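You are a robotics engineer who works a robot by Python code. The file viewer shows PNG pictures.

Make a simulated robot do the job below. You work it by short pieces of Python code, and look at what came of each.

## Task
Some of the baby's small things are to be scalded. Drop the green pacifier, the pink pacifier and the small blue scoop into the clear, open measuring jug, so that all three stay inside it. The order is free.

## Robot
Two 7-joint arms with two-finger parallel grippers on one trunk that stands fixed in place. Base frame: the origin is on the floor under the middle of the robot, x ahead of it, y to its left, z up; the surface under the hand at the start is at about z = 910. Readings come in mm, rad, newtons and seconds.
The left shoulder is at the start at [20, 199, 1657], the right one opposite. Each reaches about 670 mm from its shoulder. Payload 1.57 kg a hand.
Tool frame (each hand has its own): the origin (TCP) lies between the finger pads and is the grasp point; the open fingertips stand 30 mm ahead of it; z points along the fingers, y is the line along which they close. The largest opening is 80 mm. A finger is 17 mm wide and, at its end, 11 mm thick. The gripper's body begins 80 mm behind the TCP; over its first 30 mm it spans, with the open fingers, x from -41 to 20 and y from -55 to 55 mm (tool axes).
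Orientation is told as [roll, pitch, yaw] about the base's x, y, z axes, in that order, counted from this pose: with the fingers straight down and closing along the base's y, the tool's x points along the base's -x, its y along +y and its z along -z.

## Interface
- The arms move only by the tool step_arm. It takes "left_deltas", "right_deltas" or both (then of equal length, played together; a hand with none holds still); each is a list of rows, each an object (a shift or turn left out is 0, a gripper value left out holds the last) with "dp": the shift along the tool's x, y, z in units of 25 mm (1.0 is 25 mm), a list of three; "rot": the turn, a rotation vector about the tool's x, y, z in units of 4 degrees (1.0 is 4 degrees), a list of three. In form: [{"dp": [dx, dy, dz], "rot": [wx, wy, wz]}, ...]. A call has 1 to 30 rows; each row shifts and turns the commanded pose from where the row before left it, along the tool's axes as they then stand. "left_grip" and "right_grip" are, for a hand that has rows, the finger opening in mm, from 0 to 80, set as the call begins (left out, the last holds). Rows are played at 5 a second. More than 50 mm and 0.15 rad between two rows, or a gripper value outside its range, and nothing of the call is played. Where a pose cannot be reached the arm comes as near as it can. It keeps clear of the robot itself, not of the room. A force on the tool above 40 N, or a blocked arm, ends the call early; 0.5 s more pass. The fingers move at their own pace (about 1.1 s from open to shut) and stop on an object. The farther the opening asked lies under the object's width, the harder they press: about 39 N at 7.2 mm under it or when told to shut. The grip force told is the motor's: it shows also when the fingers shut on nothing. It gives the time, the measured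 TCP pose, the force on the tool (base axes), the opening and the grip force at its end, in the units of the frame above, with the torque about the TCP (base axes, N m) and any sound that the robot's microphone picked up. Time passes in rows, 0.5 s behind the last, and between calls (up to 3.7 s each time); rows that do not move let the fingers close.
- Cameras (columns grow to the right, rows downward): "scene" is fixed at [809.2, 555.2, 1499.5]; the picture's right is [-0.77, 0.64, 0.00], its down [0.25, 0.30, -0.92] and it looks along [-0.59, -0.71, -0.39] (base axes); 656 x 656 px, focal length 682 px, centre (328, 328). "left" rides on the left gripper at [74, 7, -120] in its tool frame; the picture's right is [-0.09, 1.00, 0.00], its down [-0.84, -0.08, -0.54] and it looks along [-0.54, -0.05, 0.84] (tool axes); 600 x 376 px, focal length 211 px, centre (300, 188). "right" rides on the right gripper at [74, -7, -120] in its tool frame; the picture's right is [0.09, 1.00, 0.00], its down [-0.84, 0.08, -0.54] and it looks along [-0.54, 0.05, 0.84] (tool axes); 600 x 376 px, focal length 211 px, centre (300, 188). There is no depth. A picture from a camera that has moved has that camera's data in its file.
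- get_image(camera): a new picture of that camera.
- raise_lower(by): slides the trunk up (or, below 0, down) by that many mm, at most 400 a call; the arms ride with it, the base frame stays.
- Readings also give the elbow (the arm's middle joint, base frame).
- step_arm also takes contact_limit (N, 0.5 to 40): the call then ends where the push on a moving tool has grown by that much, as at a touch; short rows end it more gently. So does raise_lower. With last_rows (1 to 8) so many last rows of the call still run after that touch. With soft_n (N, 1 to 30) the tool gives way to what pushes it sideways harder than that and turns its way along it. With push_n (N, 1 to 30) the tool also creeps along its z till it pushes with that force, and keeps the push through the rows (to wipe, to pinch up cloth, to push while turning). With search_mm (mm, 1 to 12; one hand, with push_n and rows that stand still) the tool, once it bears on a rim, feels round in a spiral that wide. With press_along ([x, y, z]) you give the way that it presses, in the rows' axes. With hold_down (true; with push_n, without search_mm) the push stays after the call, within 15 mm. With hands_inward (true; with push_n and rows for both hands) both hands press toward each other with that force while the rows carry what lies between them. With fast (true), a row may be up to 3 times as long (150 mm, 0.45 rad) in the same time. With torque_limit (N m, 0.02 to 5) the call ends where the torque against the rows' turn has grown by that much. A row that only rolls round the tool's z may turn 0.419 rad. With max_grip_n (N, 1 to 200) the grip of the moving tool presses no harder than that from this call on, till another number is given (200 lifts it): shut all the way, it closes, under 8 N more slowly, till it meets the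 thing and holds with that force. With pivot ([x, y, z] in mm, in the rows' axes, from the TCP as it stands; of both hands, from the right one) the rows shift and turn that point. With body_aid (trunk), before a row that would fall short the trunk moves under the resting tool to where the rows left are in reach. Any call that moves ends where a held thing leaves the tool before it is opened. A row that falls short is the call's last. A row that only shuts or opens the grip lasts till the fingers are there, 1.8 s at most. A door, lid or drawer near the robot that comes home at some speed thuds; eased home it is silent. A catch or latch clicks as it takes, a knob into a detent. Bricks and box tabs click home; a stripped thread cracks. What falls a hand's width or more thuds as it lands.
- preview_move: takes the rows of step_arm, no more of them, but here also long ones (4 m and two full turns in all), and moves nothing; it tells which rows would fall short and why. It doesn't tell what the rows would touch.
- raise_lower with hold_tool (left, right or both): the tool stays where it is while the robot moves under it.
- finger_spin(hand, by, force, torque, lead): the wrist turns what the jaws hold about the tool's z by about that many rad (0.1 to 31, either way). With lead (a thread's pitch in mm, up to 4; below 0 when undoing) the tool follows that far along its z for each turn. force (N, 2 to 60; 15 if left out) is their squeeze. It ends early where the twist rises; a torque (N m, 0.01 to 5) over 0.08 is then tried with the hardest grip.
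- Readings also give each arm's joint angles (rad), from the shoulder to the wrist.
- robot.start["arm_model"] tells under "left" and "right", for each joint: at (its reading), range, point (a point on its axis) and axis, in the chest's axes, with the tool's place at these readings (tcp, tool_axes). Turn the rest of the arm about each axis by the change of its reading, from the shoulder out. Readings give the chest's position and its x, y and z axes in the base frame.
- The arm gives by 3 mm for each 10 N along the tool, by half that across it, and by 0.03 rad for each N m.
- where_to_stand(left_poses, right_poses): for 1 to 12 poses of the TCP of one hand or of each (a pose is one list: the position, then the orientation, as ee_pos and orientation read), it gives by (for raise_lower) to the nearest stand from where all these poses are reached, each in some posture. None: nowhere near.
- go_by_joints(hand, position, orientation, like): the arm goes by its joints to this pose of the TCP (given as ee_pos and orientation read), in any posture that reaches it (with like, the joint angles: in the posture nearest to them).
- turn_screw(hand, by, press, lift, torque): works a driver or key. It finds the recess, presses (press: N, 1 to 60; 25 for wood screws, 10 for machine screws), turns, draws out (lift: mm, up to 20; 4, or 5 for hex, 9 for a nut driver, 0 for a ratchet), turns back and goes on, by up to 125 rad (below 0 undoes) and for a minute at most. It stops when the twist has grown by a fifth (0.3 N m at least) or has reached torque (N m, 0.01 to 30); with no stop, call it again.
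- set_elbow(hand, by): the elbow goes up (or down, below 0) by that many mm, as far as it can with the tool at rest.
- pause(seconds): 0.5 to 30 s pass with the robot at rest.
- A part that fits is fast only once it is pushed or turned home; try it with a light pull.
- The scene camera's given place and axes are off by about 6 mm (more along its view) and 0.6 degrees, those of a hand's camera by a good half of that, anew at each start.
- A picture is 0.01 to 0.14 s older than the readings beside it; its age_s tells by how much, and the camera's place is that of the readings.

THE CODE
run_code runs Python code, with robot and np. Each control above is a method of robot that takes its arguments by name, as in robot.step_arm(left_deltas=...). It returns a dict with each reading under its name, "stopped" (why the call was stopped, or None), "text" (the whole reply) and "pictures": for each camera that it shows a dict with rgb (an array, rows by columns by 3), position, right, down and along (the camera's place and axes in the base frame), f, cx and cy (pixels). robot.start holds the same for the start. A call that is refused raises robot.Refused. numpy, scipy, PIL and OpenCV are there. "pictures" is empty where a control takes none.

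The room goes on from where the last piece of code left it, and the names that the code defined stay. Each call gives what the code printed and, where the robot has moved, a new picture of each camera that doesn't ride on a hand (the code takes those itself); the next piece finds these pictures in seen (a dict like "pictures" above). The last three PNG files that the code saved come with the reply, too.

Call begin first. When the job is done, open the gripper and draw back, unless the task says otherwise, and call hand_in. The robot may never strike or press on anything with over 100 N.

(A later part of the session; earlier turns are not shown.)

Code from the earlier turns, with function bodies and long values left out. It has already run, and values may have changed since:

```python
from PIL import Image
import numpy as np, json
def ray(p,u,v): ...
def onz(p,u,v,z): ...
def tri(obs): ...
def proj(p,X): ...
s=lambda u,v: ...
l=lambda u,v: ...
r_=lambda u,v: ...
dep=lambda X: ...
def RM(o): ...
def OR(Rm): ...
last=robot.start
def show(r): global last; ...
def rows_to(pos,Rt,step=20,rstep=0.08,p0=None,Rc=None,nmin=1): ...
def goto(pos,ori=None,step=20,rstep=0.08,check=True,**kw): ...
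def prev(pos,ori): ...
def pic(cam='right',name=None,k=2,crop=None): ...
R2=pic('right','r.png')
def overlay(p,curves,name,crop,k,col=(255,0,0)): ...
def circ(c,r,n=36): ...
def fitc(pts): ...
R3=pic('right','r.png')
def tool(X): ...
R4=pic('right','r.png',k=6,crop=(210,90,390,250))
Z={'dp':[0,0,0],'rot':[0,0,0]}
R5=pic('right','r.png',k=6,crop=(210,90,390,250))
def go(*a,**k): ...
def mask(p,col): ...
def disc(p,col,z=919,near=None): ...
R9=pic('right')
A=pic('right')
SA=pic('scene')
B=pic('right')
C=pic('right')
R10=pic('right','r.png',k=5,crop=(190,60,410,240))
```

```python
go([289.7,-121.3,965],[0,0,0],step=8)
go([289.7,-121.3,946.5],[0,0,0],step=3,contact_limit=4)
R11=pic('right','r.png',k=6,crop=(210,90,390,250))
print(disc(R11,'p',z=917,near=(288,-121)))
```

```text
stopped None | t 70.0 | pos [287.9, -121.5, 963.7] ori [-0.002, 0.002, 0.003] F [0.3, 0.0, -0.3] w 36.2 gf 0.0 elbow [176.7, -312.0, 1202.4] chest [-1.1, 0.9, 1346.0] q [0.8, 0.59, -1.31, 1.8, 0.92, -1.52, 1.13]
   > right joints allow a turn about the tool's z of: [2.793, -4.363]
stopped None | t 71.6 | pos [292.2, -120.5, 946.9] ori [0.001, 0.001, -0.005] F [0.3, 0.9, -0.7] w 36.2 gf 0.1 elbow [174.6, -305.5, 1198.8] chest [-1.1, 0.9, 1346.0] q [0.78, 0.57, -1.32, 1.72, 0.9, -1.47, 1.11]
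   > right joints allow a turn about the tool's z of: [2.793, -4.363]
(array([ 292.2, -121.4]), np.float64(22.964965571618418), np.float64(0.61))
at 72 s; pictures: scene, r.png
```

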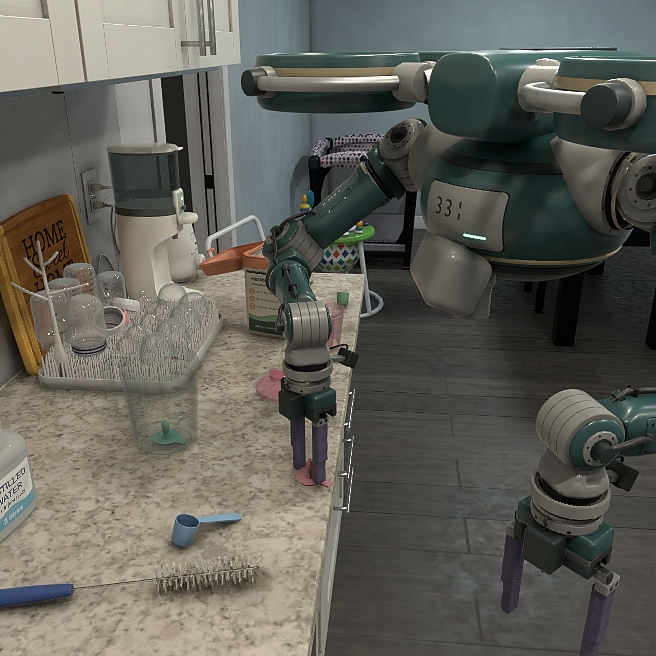

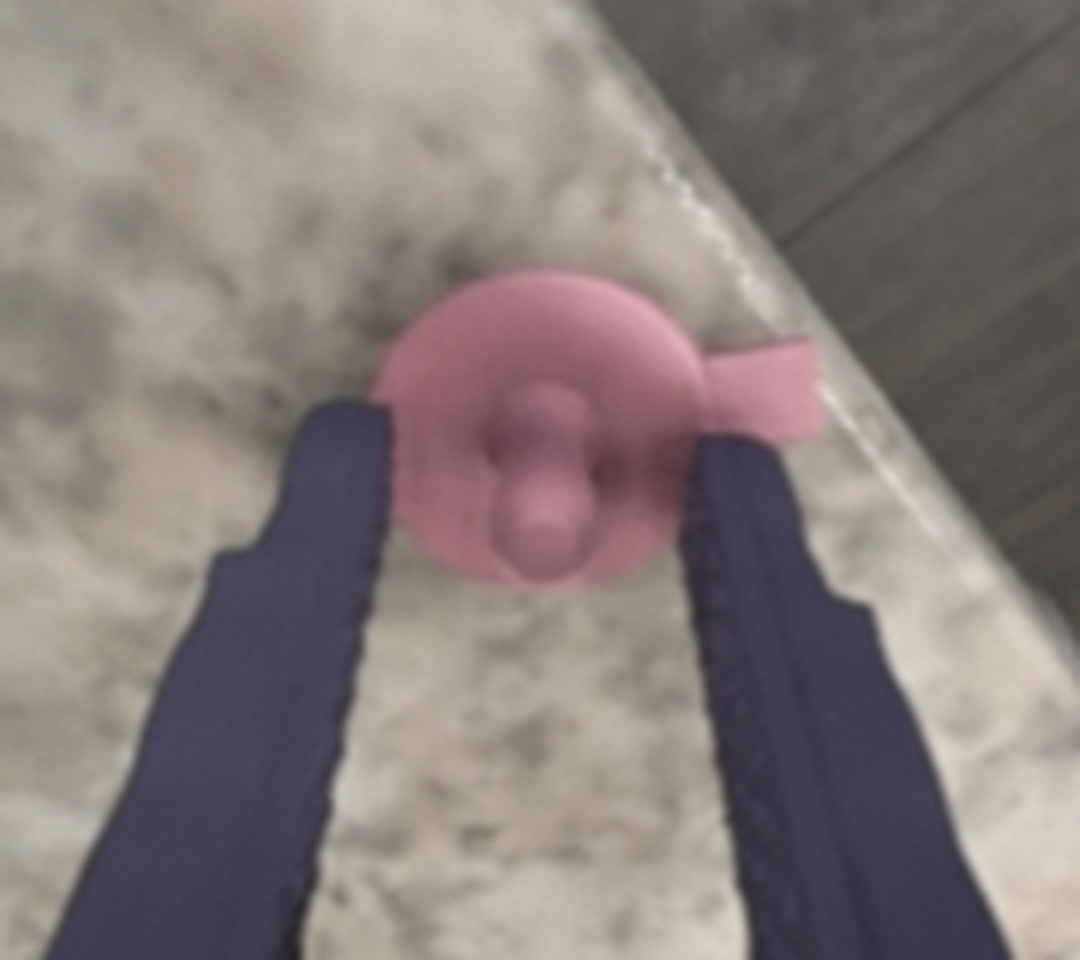

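```python
go([289.5,-121.2,946],[0,0,0],step=2)
show(robot.step_arm(right_deltas=[Z]*8,right_grip=8))
p=np.array(last['right_ee_pos'])
go(p+[0,0,10],step=3)
A=pic('right')
go([340,-185,960],[0,0,0],step=8)
B=pic('right')
Image.fromarray(np.hstack([A['rgb'][110:230,240:370],B['rgb'][110:230,240:370]])).resize((1300,600),Image.BICUBIC).save('a.png')
```

```text
stopped None | t 72.4 | pos [288.7, -121.1, 946.5] ori [0.001, 0.0, 0.002] F [-0.2, -0.2, 0.4] w 36.2 gf 0.1 elbow [174.1, -307.9, 1192.2] chest [-1.1, 0.9, 1346.0] q [0.77, 0.58, -1.32, 1.74, 0.89, -1.46, 1.11]
   > right joints allow a turn about the tool's z of: [2.793, -4.363]
stopped None | t 74.8 | pos [288.6, -121.1, 946.4] ori [0.001, 0.002, 0.002] F [-1.1, -0.3, -0.5] w 11.1 gf 17.5 elbow [174.1, -307.9, 1192.2] chest [-1.1, 0.9, 1346.0] q [0.77, 0.58, -1.32, 1.74, 0.89, -1.46, 1.11]
   > right joints allow a turn about the tool's z of: [2.793, -4.363]
stopped None | t 75.9 | pos [288.1, -123.6, 955.6] ori [0.001, 0.0, 0.002] F [-0.1, -0.6, 0.8] w 11.1 gf 17.0 elbow [175.7, -311.9, 1203.0] chest [-1.1, 0.9, 1346.0] q [0.78, 0.59, -1.31, 1.77, 0.9, -1.49, 1.12]
   > right joints allow a turn about the tool's z of: [2.793, -4.363]
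stopped None | t 78.6 | pos [341.2, -182.8, 959.3] ori [0.001, 0.002, 0.002] F [-0.3, -0.4, 0.3] w 11.1 gf 17.2 elbow [179.2, -328.9, 1221.5] chest [-0.7, 0.3, 1345.8] q [0.87, 0.67, -1.27, 1.54, 1.04, -1.4, 0.83]
   > right joints allow a turn about the tool's z of: [3.142, -4.014]
at 79 s; pictures: scene, a.png
```

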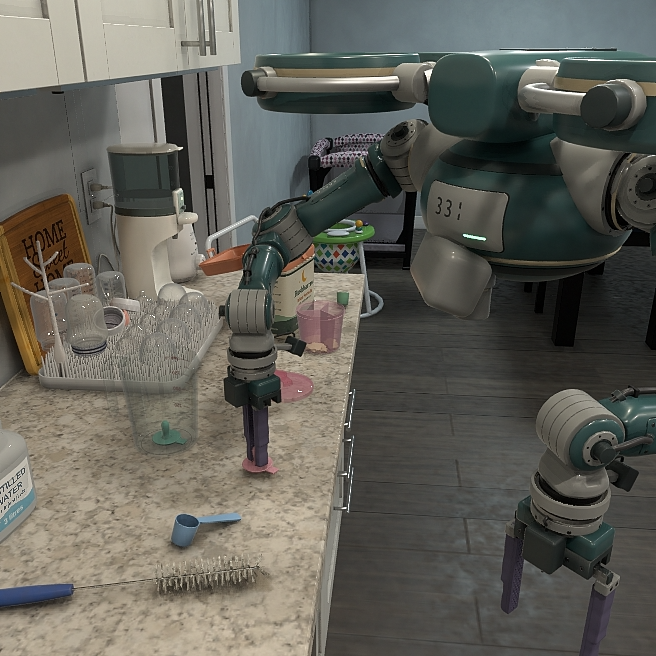

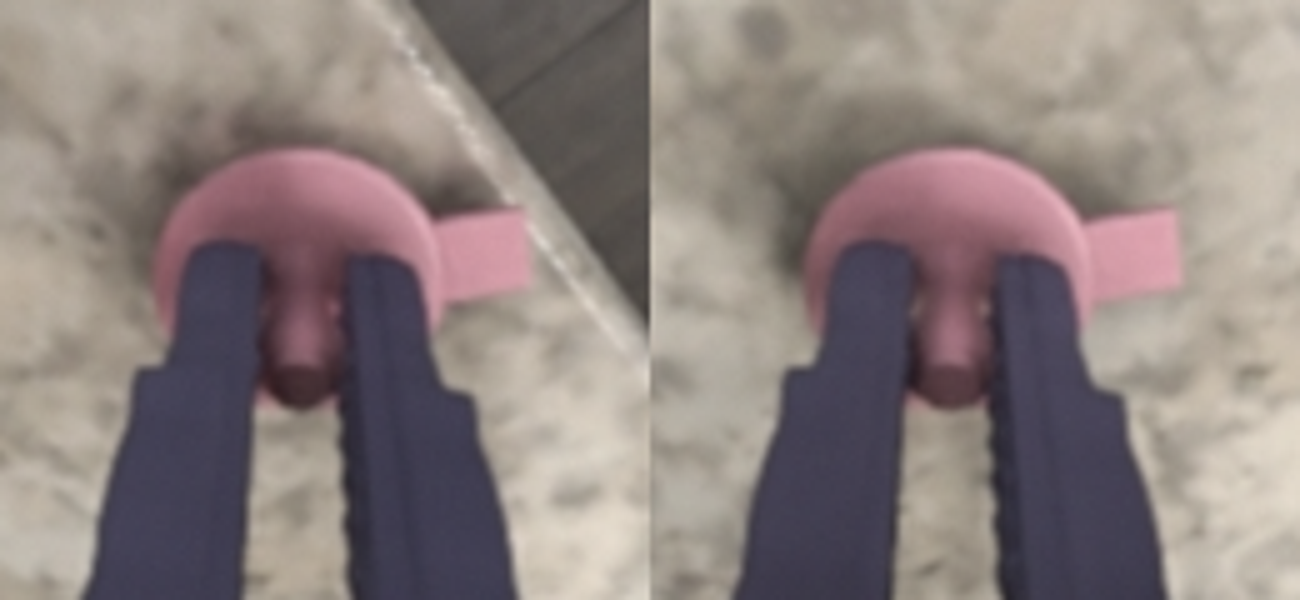

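```python
go([385,-205,1118],[0,0,0],step=10)
go([407,-351,1120],[0,0,-0.3],step=12)
A=pic('right')
go([403,-356,997],[0,0,-0.3],step=6,contact_limit=3)
show(robot.step_arm(right_deltas=[Z]*6,right_grip=24))
B=pic('right')
go([405,-353,1120],[0,0,-0.3],step=8,contact_limit=5)
C=pic('right')
Image.fromarray(np.hstack([x['rgb'][40:280,180:420] for x in (A,B,C)])).resize((1440,480),Image.BICUBIC).save('a.png')
```

```text
stopped None | t 82.4 | pos [385.3, -206.2, 1118.4] ori [-0.006, -0.005, -0.006] F [-0.2, 0.0, -0.6] w 11.1 gf 17.6 elbow [207.6, -335.7, 1287.5] chest [-0.7, 0.3, 1345.8] q [1.21, 0.7, -1.09, 1.55, 1.28, -1.8, 0.76]
   > right joints allow a turn about the tool's z of: [2.269, -3.665]
stopped None | t 85.5 | pos [406.2, -351.2, 1120.5] ori [0.001, 0.006, -0.299] F [-0.4, 0.2, 0.2] w 11.1 gf 17.7 elbow [187.5, -367.7, 1302.8] chest [-1.8, -0.1, 1344.7] q [1.25, 0.87, -1.05, 1.14, 1.27, -1.72, 0.49]
   > right joints allow a turn about the tool's z of: [2.618, -3.491]
stopped None | t 91.0 | pos [402.7, -355.6, 994.7] ori [0.007, -0.006, -0.3] F [0.3, -0.8, -0.9] w 11.1 gf 17.6 elbow [183.6, -349.2, 1253.7] chest [-1.8, -0.1, 1344.7] q [0.99, 0.77, -1.07, 0.92, 1.2, -1.38, 0.38]
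   > right joints allow a turn about the tool's z of: [2.618, -3.316]
stopped None | t 92.8 | pos [402.7, -355.6, 994.8] ori [0.007, -0.006, -0.3] F [-0.2, -0.9, 0.4] w 24.2 gf 0.0 elbow [183.6, -349.2, 1253.7] chest [-1.8, -0.1, 1344.7] q [0.99, 0.77, -1.07, 0.92, 1.2, -1.38, 0.38]
   > right joints allow a turn about the tool's z of: [2.618, -3.316]
stopped None | t 98.2 | pos [405.9, -351.9, 1119.1] ori [-0.003, -0.003, -0.298] F [0.1, -0.3, 0.8] w 24.2 gf 0.0 elbow [183.4, -368.7, 1304.8] chest [-1.8, -0.1, 1345.1] q [1.24, 0.88, -1.04, 1.15, 1.26, -1.72, 0.49]
   > right joints allow a turn about the tool's z of: [2.618, -3.491]
at 98 s; pictures: scene, a.png
```

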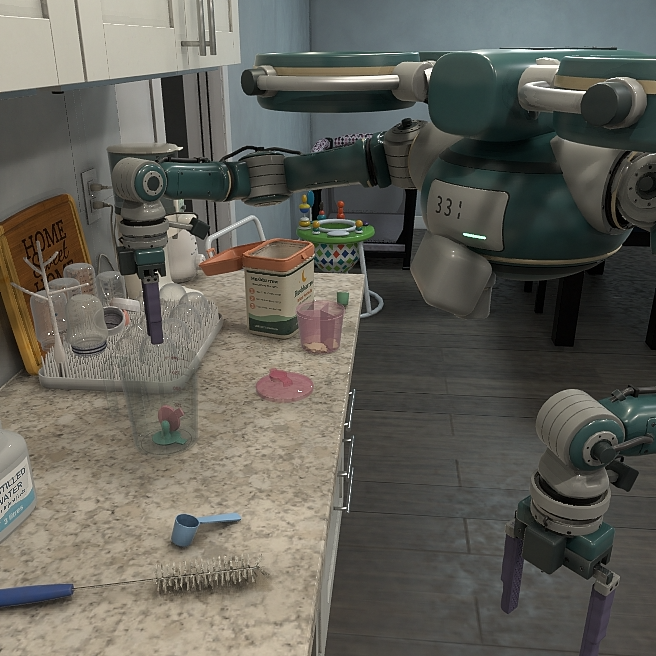

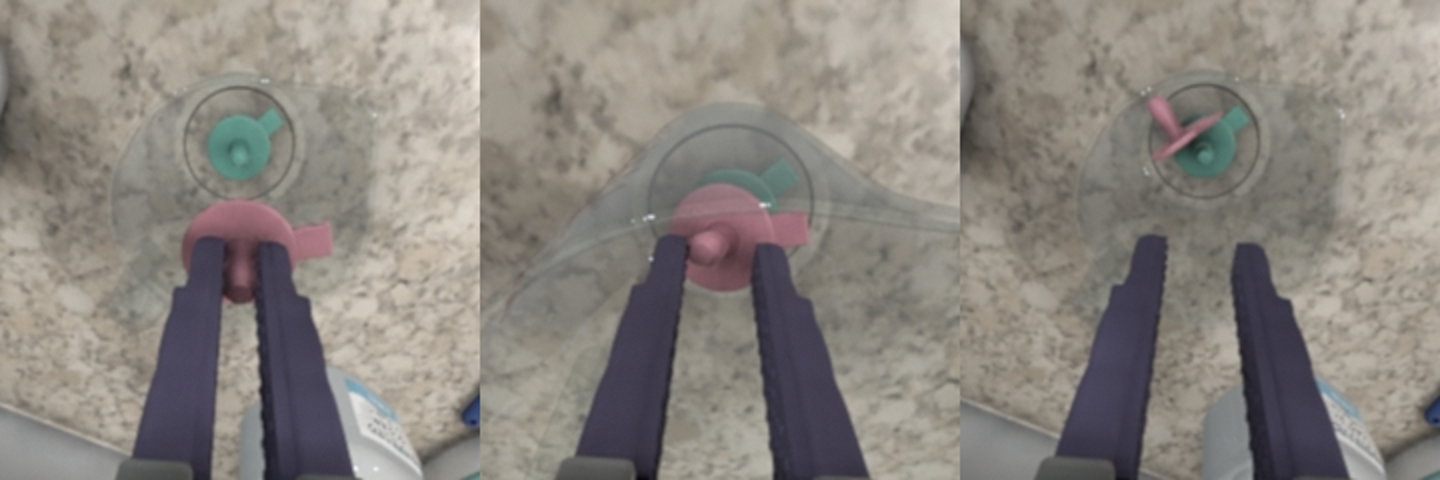

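```python
go([410,-170,1115],[0,-0.2,-0.1],step=18,right_grip=36)
go([420,-125,1030],[0,-0.3,-0.05],step=15)
R12=pic('right','r.png',k=5,crop=(200,100,420,280))
prev([435,-112,990],[0,-0.78,-0.05])
```

```text
stopped None | t 100.8 | pos [410.5, -171.3, 1116.2] ori [-0.001, -0.195, -0.1] F [0.7, -0.2, 0.6] w 36.3 gf 0.0 elbow [216.3, -319.7, 1282.1] chest [-0.3, -0.0, 1343.4] q [1.21, 0.64, -1.14, 1.65, 1.13, -1.68, 0.98]
   > right joints allow a turn about the tool's z of: [2.269, -4.014]
stopped None | t 102.7 | pos [419.8, -124.2, 1029.8] ori [0.004, -0.304, -0.045] F [0.8, -0.5, -0.7] w 36.3 gf 0.1 elbow [216.3, -291.6, 1236.0] chest [-0.3, -0.0, 1343.4] q [1.03, 0.5, -1.26, 1.56, 0.84, -1.44, 1.04]
   > right joints allow a turn about the tool's z of: [2.793, -4.363]
every row is in reach
at 103 s; pictures: scene, r.png
```

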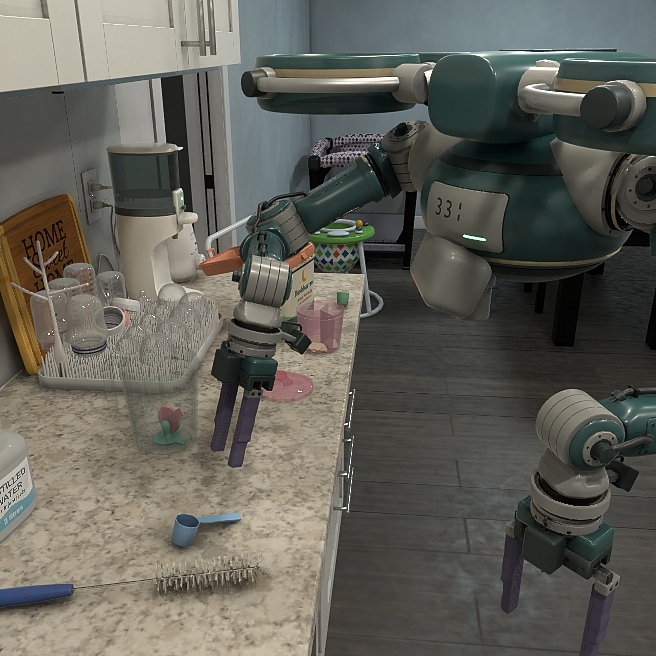

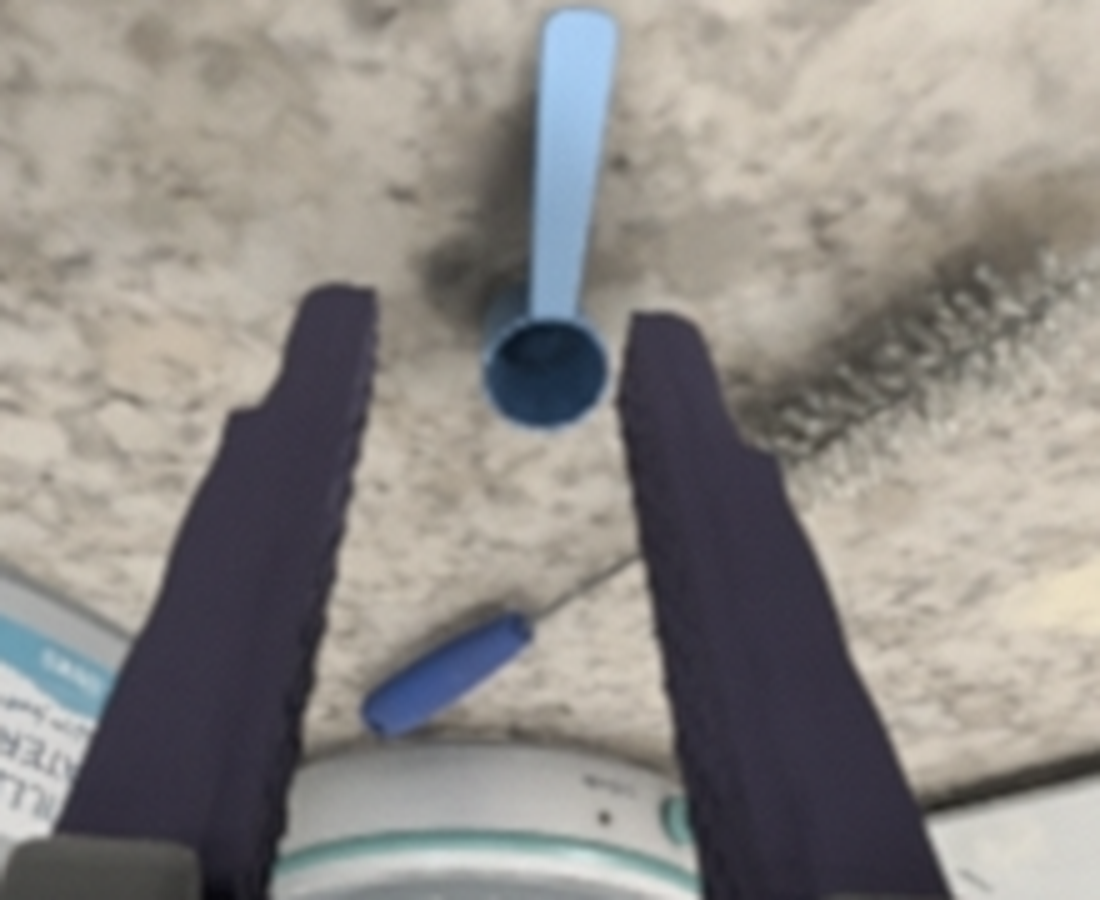

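```python
a=lambda u,v:(R12,200+u/5,100+v/5)
print('end',tri([a(582,8),(R2,894/2,146/2),(R3,699/2,323/2),(R4,210+950/6,90+620/6),(R5,210+883/6,90+483/6)]))
print('neck',tri([a(554,319),(R2,902/2,238/2),(R5,210+830/6,90+858/6)]))
print('cup',tri([a(546,373),(R2,904/2,257/2),r_(699,394)]))
print('cup width',onz(*a(484,368),948),onz(*a(609,378),948))
print('handle end w',onz(*a(543,30),917),onz(*a(617,36),917),'neck w',onz(*a(531,312),940),onz(*a(578,316),940))
overlay(R2,[],'a.png',(410,50,490,160),10)
```

```text
end (array([ 421.4, -111.4,  920.2]), [1.4, 1.4, 1.2, 0.9, 0.7])
neck (array([ 483.4, -111.8,  944.2]), [0.3, 0.1, 0.3])
cup (array([ 497.3, -113.2,  948.9]), [1.0, 1.5, 2.2])
cup width [ 496.6 -127.4  948. ] [498.1 -97.2 948. ]
handle end w [ 426.8 -118.4  917. ] [ 427.3 -102.9  917. ] neck w [ 485.1 -116.9  940. ] [ 485.7 -105.7  940. ]
at 103 s; pictures: a.png
```

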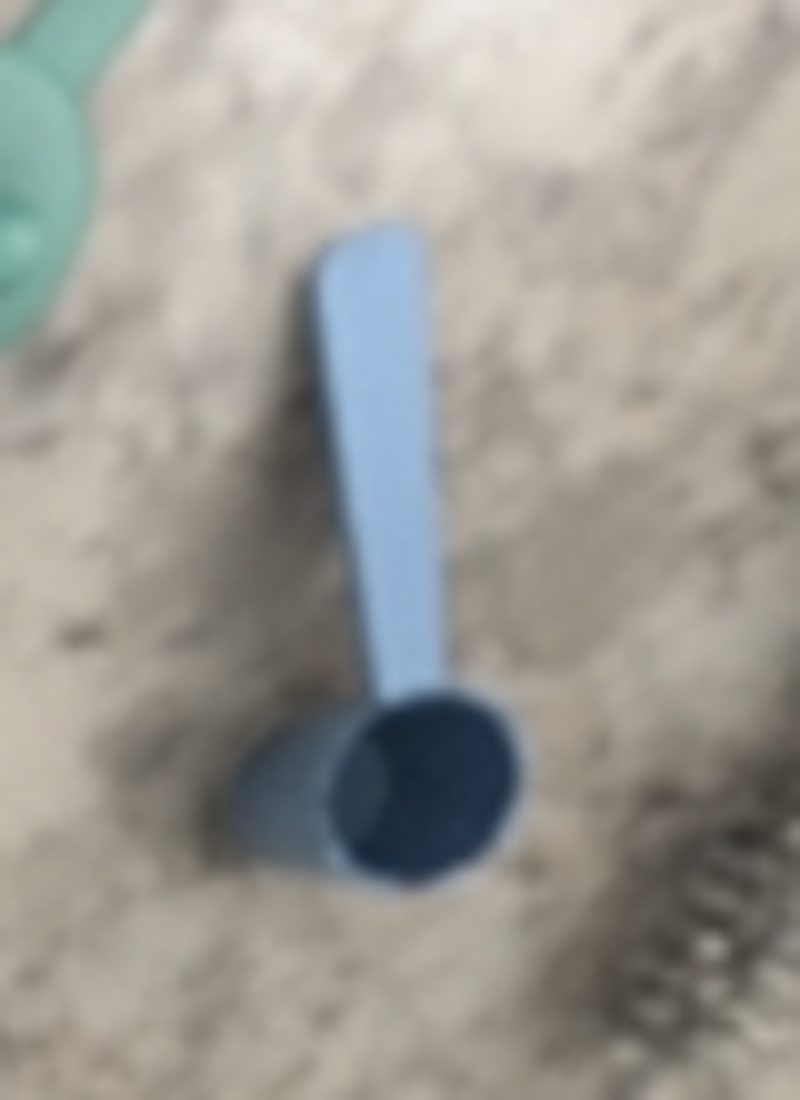

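```python
O=[0,-0.785,-0.01]
go([440,-111.7,990],O,step=10,rstep=0.06)
go([450.5,-111.7,965],O,step=6)
prev([450.5,-111.7,941.5],O)
R13=pic('right','r.png',k=5,crop=(190,60,410,240))
S3=pic('scene','s.png',k=5,crop=(150,390,370,570))
```

```text
stopped None | t 105.1 | pos [440.3, -111.7, 990.0] ori [0.0, -0.777, -0.015] F [0.7, 0.2, 0.5] w 36.3 gf 0.0 elbow [183.8, -292.9, 1195.5] chest [-0.3, -0.1, 1343.3] q [0.82, 0.52, -1.42, 1.64, 0.12, -1.15, 1.4]
   > right joints allow a turn about the tool's z of: [2.793, -5.236]
stopped None | t 106.4 | pos [449.2, -111.8, 965.5] ori [-0.006, -0.784, -0.011] F [-0.8, 0.2, 0.7] w 36.3 gf 0.0 elbow [180.5, -284.0, 1187.2] chest [-0.3, -0.0, 1343.3] q [0.79, 0.46, -1.43, 1.49, 0.07, -1.04, 1.41]
   > right joints allow a turn about the tool's z of: [2.793, -5.236]
every row is in reach
at 106 s; pictures: scene, r.png, s.png
```

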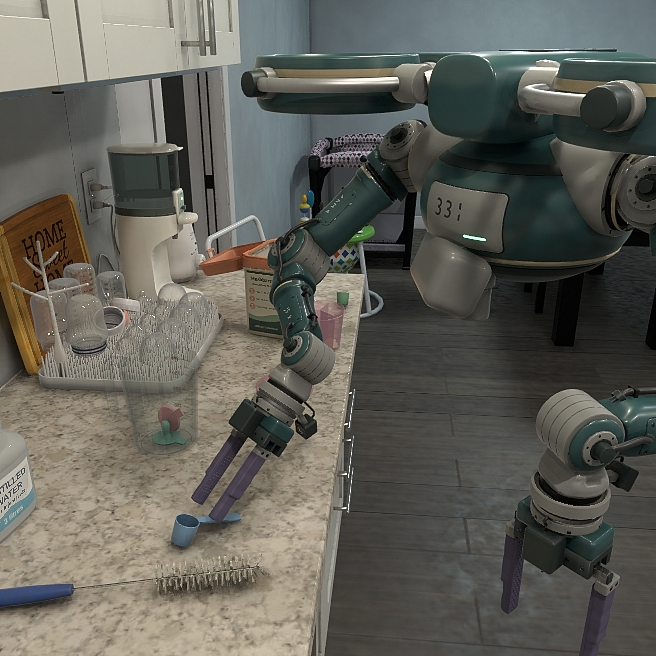

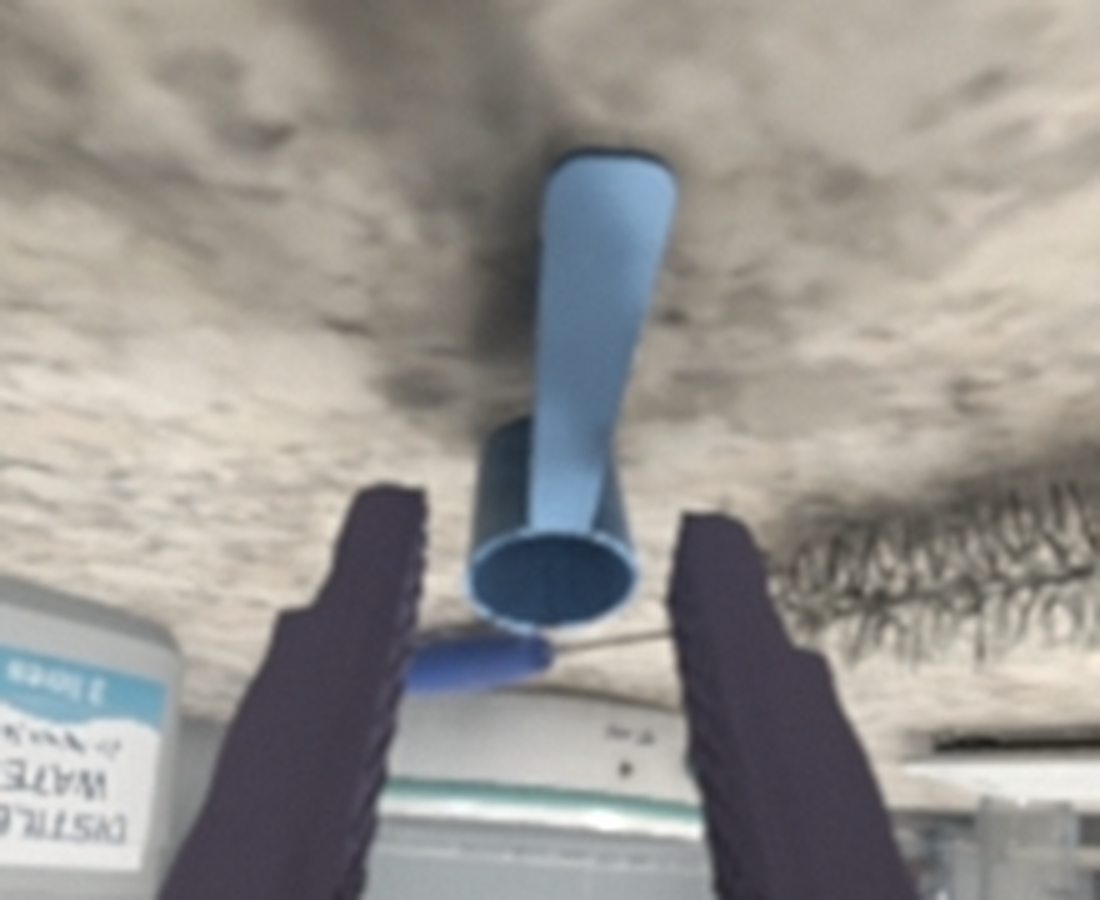

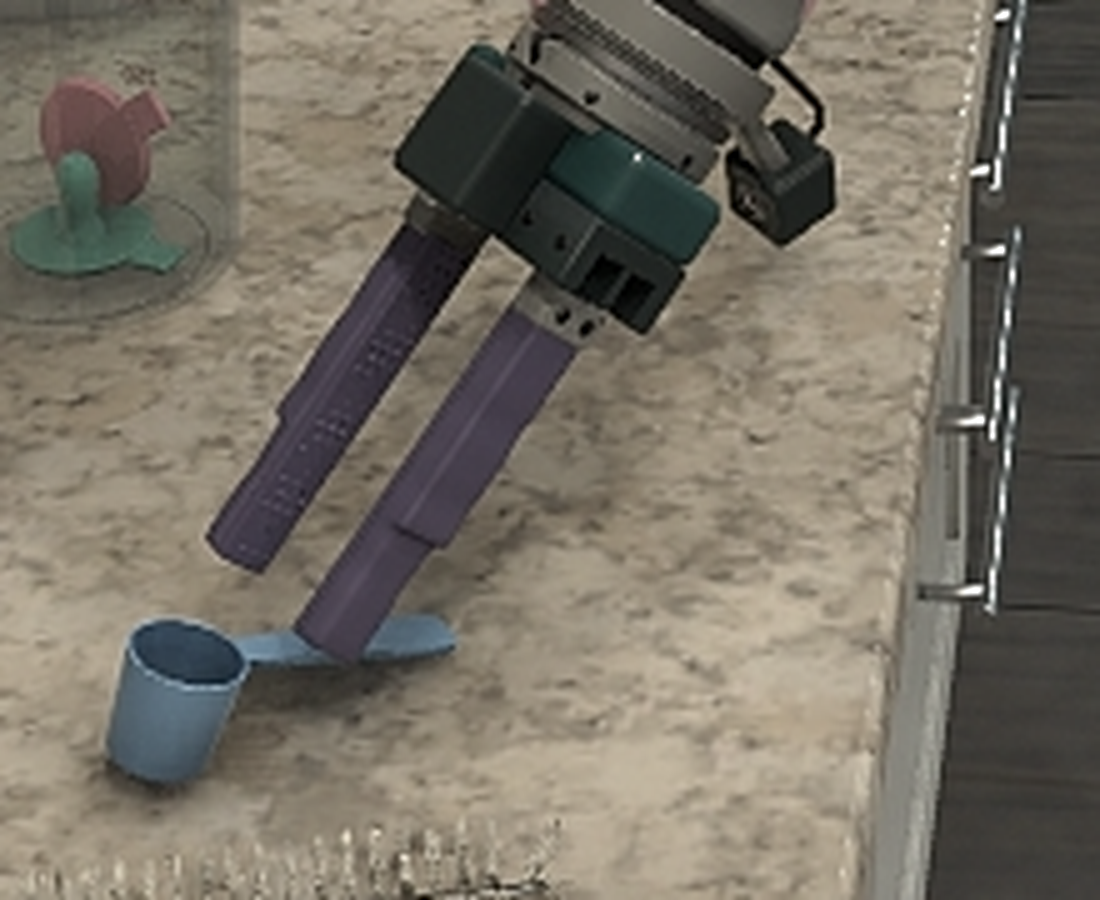

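```python
go([450,-111.5,942],O,step=3,contact_limit=3)
A=pic('right');SA=pic('scene')
show(robot.step_arm(right_deltas=[Z]*8,right_grip=8))
B=pic('right')
p=np.array(last['right_ee_pos'])
go(p+[0,0,14],step=3)
C=pic('right');SC=pic('scene')
Image.fromarray(np.hstack([x['rgb'][90:250,230:370] for x in (A,B,C)])).resize((1260,480),Image.BICUBIC).save('a.png')
Image.fromarray(np.hstack([x['rgb'][460:570,160:280] for x in (SA,SC)])).resize((1200,550),Image.BICUBIC).save('s.png')
```

```text
stopped None | t 108.4 | pos [448.8, -112.8, 942.4] ori [0.003, -0.791, -0.009] F [0.6, 0.3, -0.7] w 36.3 gf 0.0 elbow [180.0, -276.0, 1180.1] chest [-0.3, -0.0, 1343.3] q [0.74, 0.43, -1.43, 1.38, 0.01, -0.95, 1.44]
   > right joints allow a turn about the tool's z of: [2.793, -5.411]
stopped None | t 111.0 | pos [450.2, -112.0, 940.8] ori [0.003, -0.791, -0.009] F [0.0, -0.9, 0.9] w 11.6 gf 16.5 elbow [180.2, -275.9, 1177.2] chest [-0.3, -0.0, 1343.3] q [0.74, 0.43, -1.43, 1.38, 0.02, -0.95, 1.44]
   > right joints allow a turn about the tool's z of: [2.793, -5.411]
stopped None | t 112.4 | pos [450.1, -112.2, 955.6] ori [0.003, -0.791, -0.009] F [-0.8, 0.6, -0.1] w 11.6 gf 17.3 elbow [178.4, -281.9, 1189.2] chest [-0.3, -0.4, 1343.9] q [0.79, 0.45, -1.45, 1.45, 0.06, -1.0, 1.44]
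   > right joints allow a turn about the tool's z of: [2.793, -5.236]
at 112 s; pictures: scene, a.png, s.png
```

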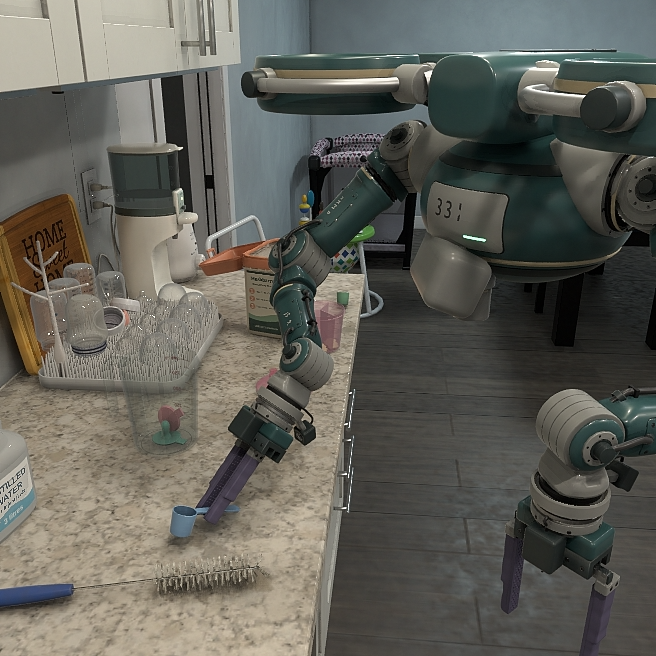

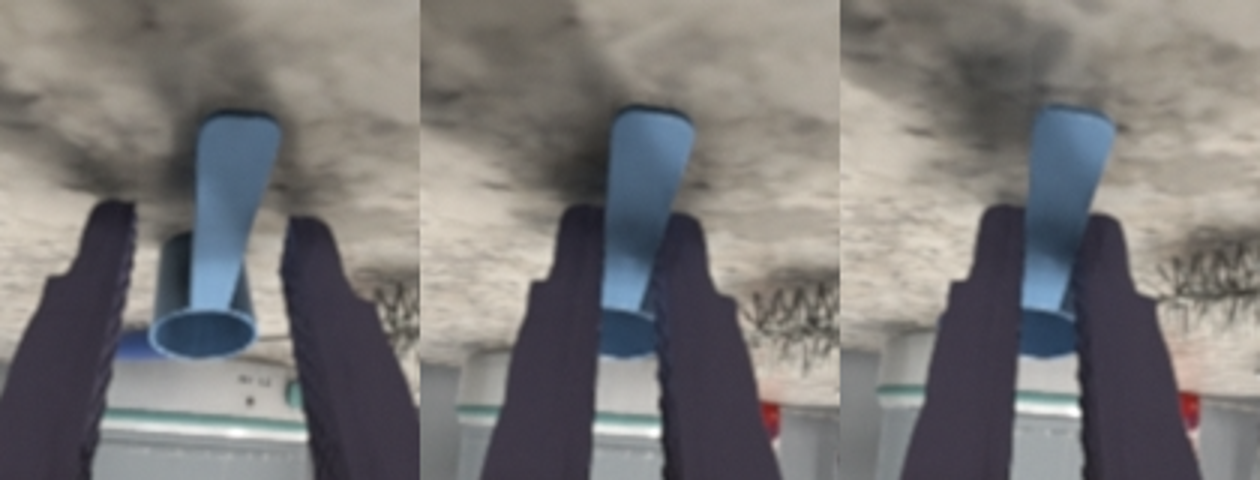

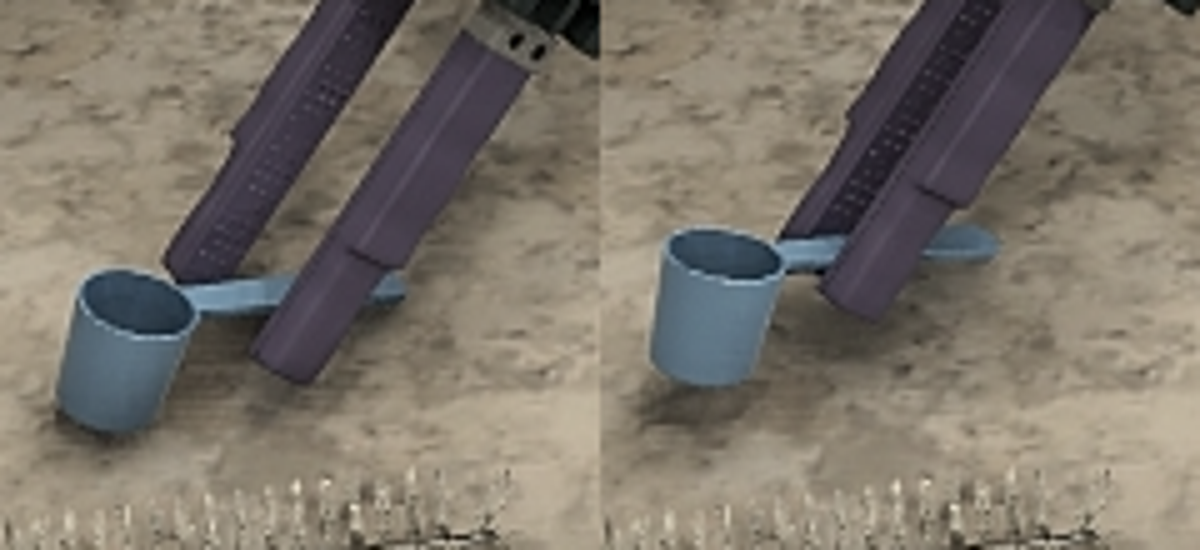

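```python
show(robot.pause(seconds=4))
D=pic('right');SD=pic('scene')
go([420,-160,965],O,step=6)
E=pic('right');SE=pic('scene')
Image.fromarray(np.hstack([x['rgb'][110:220,255:345] for x in (C,D,E)])).resize((1350,550),Image.BICUBIC).save('a.png')
Image.fromarray(np.hstack([x['rgb'][450:560,160:280] for x in (SD,SE)])).resize((1200,550),Image.BICUBIC).save('s.png')
```

```text
stopped None | t 116.4 | pos [449.8, -112.2, 955.3] ori [0.003, -0.791, -0.009] F [0.3, -0.3, -0.7] w 11.6 gf 16.5 elbow [182.6, -278.6, 1186.3] chest [-0.3, -0.4, 1343.9] q [0.79, 0.45, -1.45, 1.45, 0.06, -1.0, 1.44]
stopped None | t 118.8 | pos [419.2, -160.5, 966.4] ori [-0.008, -0.785, -0.002] F [0.5, 0.6, 0.1] w 11.6 gf 16.7 elbow [158.4, -330.9, 1196.5] chest [-0.3, -0.4, 1343.9] q [0.73, 0.69, -1.43, 1.71, 0.04, -1.02, 1.44]
   > right joints allow a turn about the tool's z of: [2.967, -5.236]
at 119 s; pictures: scene, a.png, s.png
```

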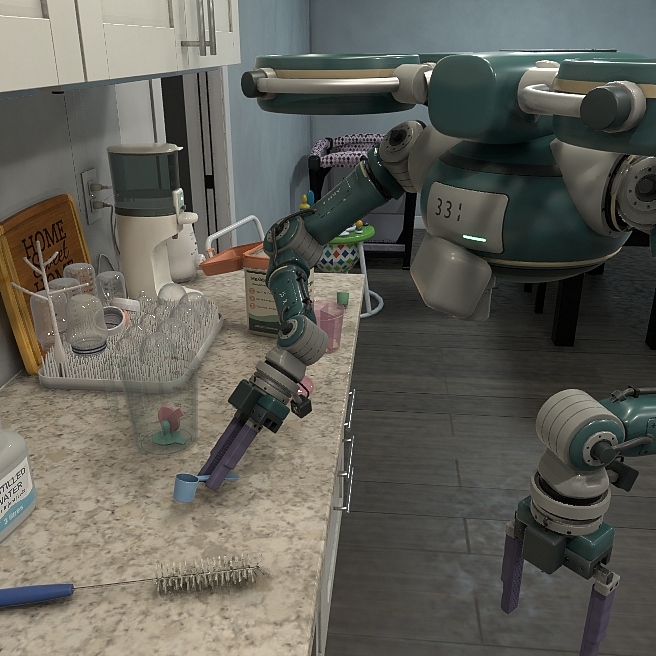

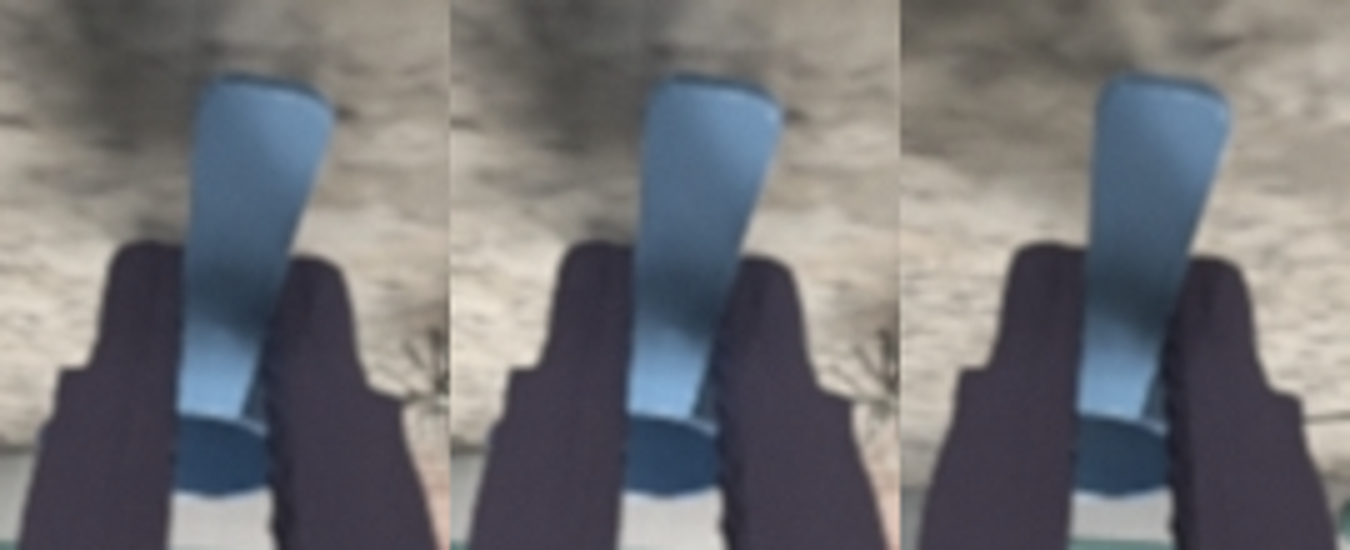

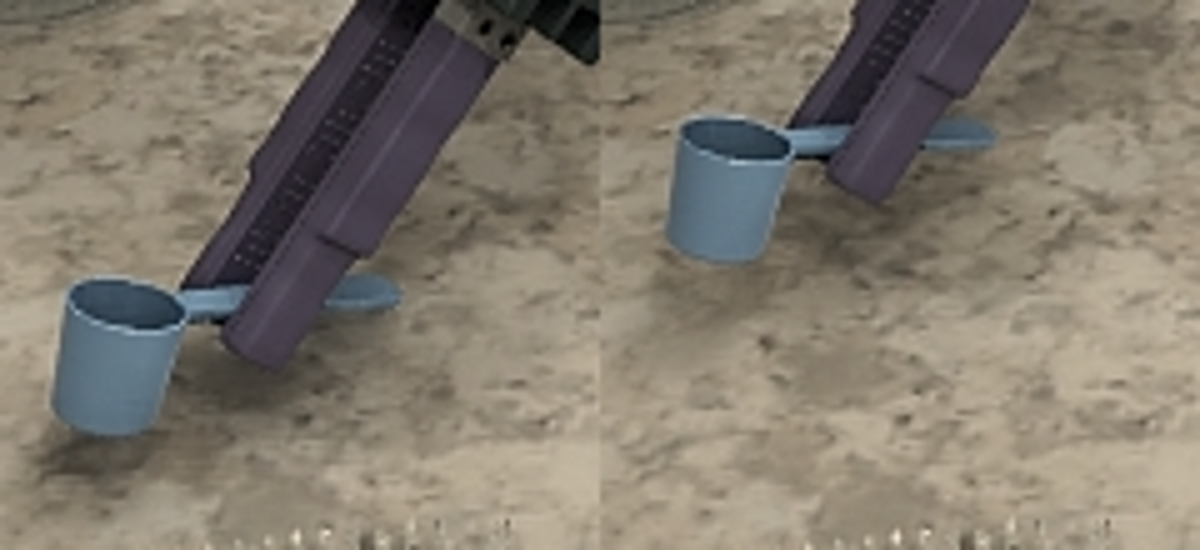

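```python
go([402,-180,1020],[0,0,-0.1],step=8,rstep=0.05)
A=pic('right');SA=pic('scene')
go([402,-205,1148],[0,0,-0.15],step=10)
go([403,-350,1148],[0,0,-0.3],step=10)
B=pic('right')
overlay(B,[circ([407,-351,918],41),circ([407,-351,1055],58)],'a.png',(180,40,420,260),4)
Image.fromarray(SA['rgb'][400:500,160:280]).resize((840,700),Image.BICUBIC).save('s.png')
```

```text
stopped None | t 122.5 | pos [403.8, -179.7, 1019.6] ori [0.007, 0.007, -0.098] F [-0.4, -0.3, -0.6] w 11.6 gf 17.0 elbow [218.3, -302.7, 1259.6] chest [0.9, -0.4, 1345.0] q [1.13, 0.55, -1.3, 1.27, 1.21, -1.48, 0.79]
   > right joints allow a turn about the tool's z of: [2.269, -3.84]
stopped None | t 125.8 | pos [399.5, -203.9, 1148.2] ori [0.0, -0.009, -0.148] F [0.7, -0.7, 0.2] w 11.6 gf 16.8 elbow [221.1, -329.4, 1313.5] chest [-0.8, 0.6, 1342.5] q [1.38, 0.68, -1.2, 1.46, 1.38, -1.79, 0.88]
   > right joints allow a turn about the tool's z of: [2.094, -3.84]
stopped None | t 129.2 | pos [403.1, -351.2, 1148.9] ori [0.0, -0.001, -0.298] F [-0.8, 0.0, 0.2] w 11.6 gf 16.6 elbow [183.2, -373.5, 1321.3] chest [-0.8, 0.6, 1342.5] q [1.37, 0.91, -1.15, 1.18, 1.35, -1.77, 0.52]
   > right joints allow a turn about the tool's z of: [2.443, -3.491]
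at 129 s; pictures: scene, a.png, s.png
```

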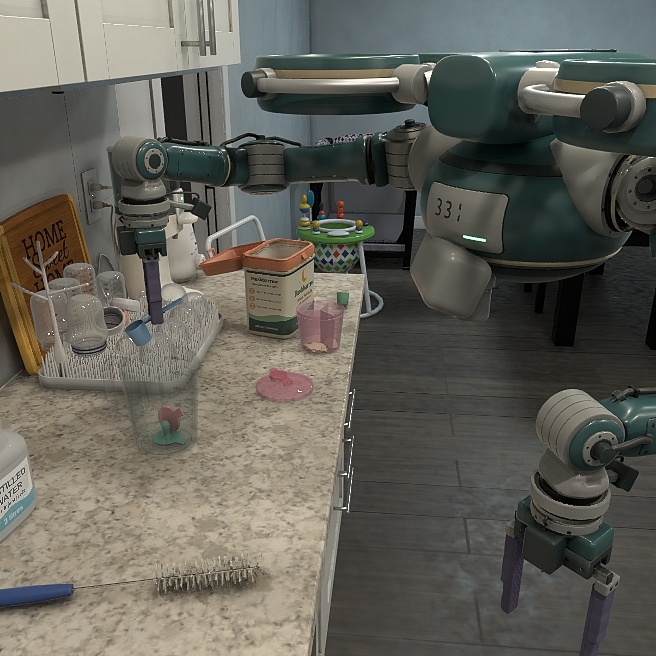

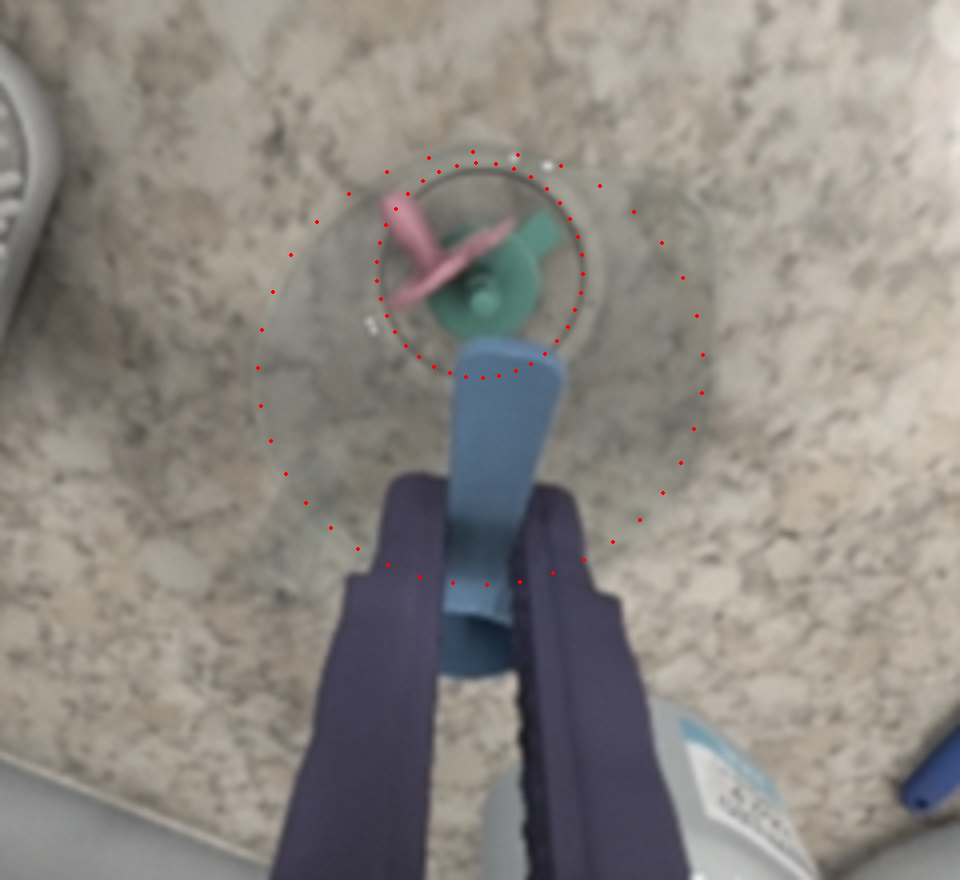

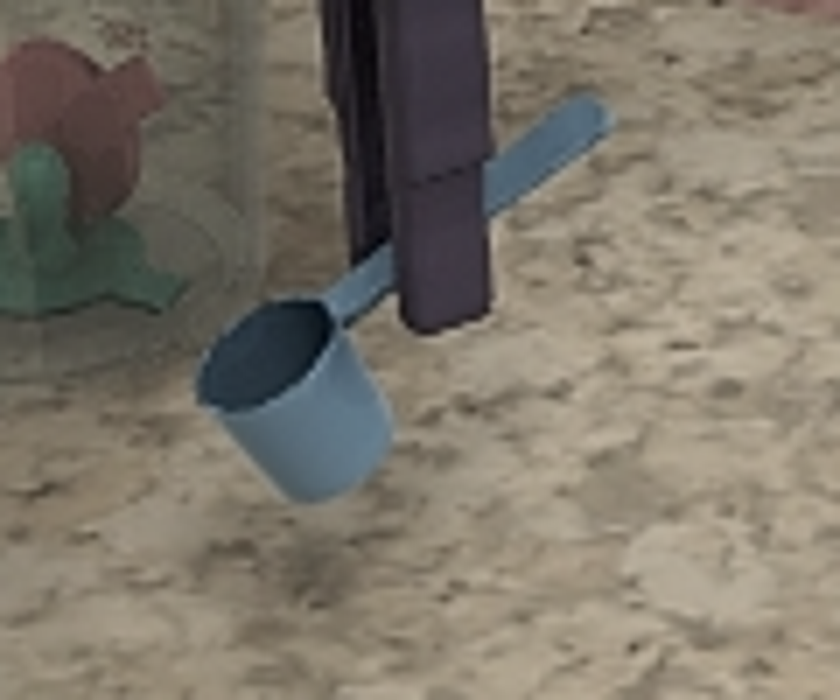

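```python
go([403,-350,1068],[0,0,-0.3],step=5,contact_limit=2.5)
A=pic('right');SA=pic('scene')
overlay(A,[circ([407,-351,918],41)],'a.png',(150,30,450,290),4)
Image.fromarray(SA['rgb'][310:470,90:230]).resize((980,1120),Image.BICUBIC).save('s.png')
```

```text
stopped None | t 133.0 | pos [403.8, -348.9, 1068.8] ori [0.0, -0.001, -0.304] F [-0.5, -0.4, 0.2] w 11.6 gf 16.6 elbow [185.9, -367.2, 1295.2] chest [0.7, -0.5, 1346.9] q [1.2, 0.88, -1.21, 1.12, 1.33, -1.53, 0.51]
   > right joints allow a turn about the tool's z of: [2.443, -3.491]
at 133 s; pictures: scene, a.png, s.png
```

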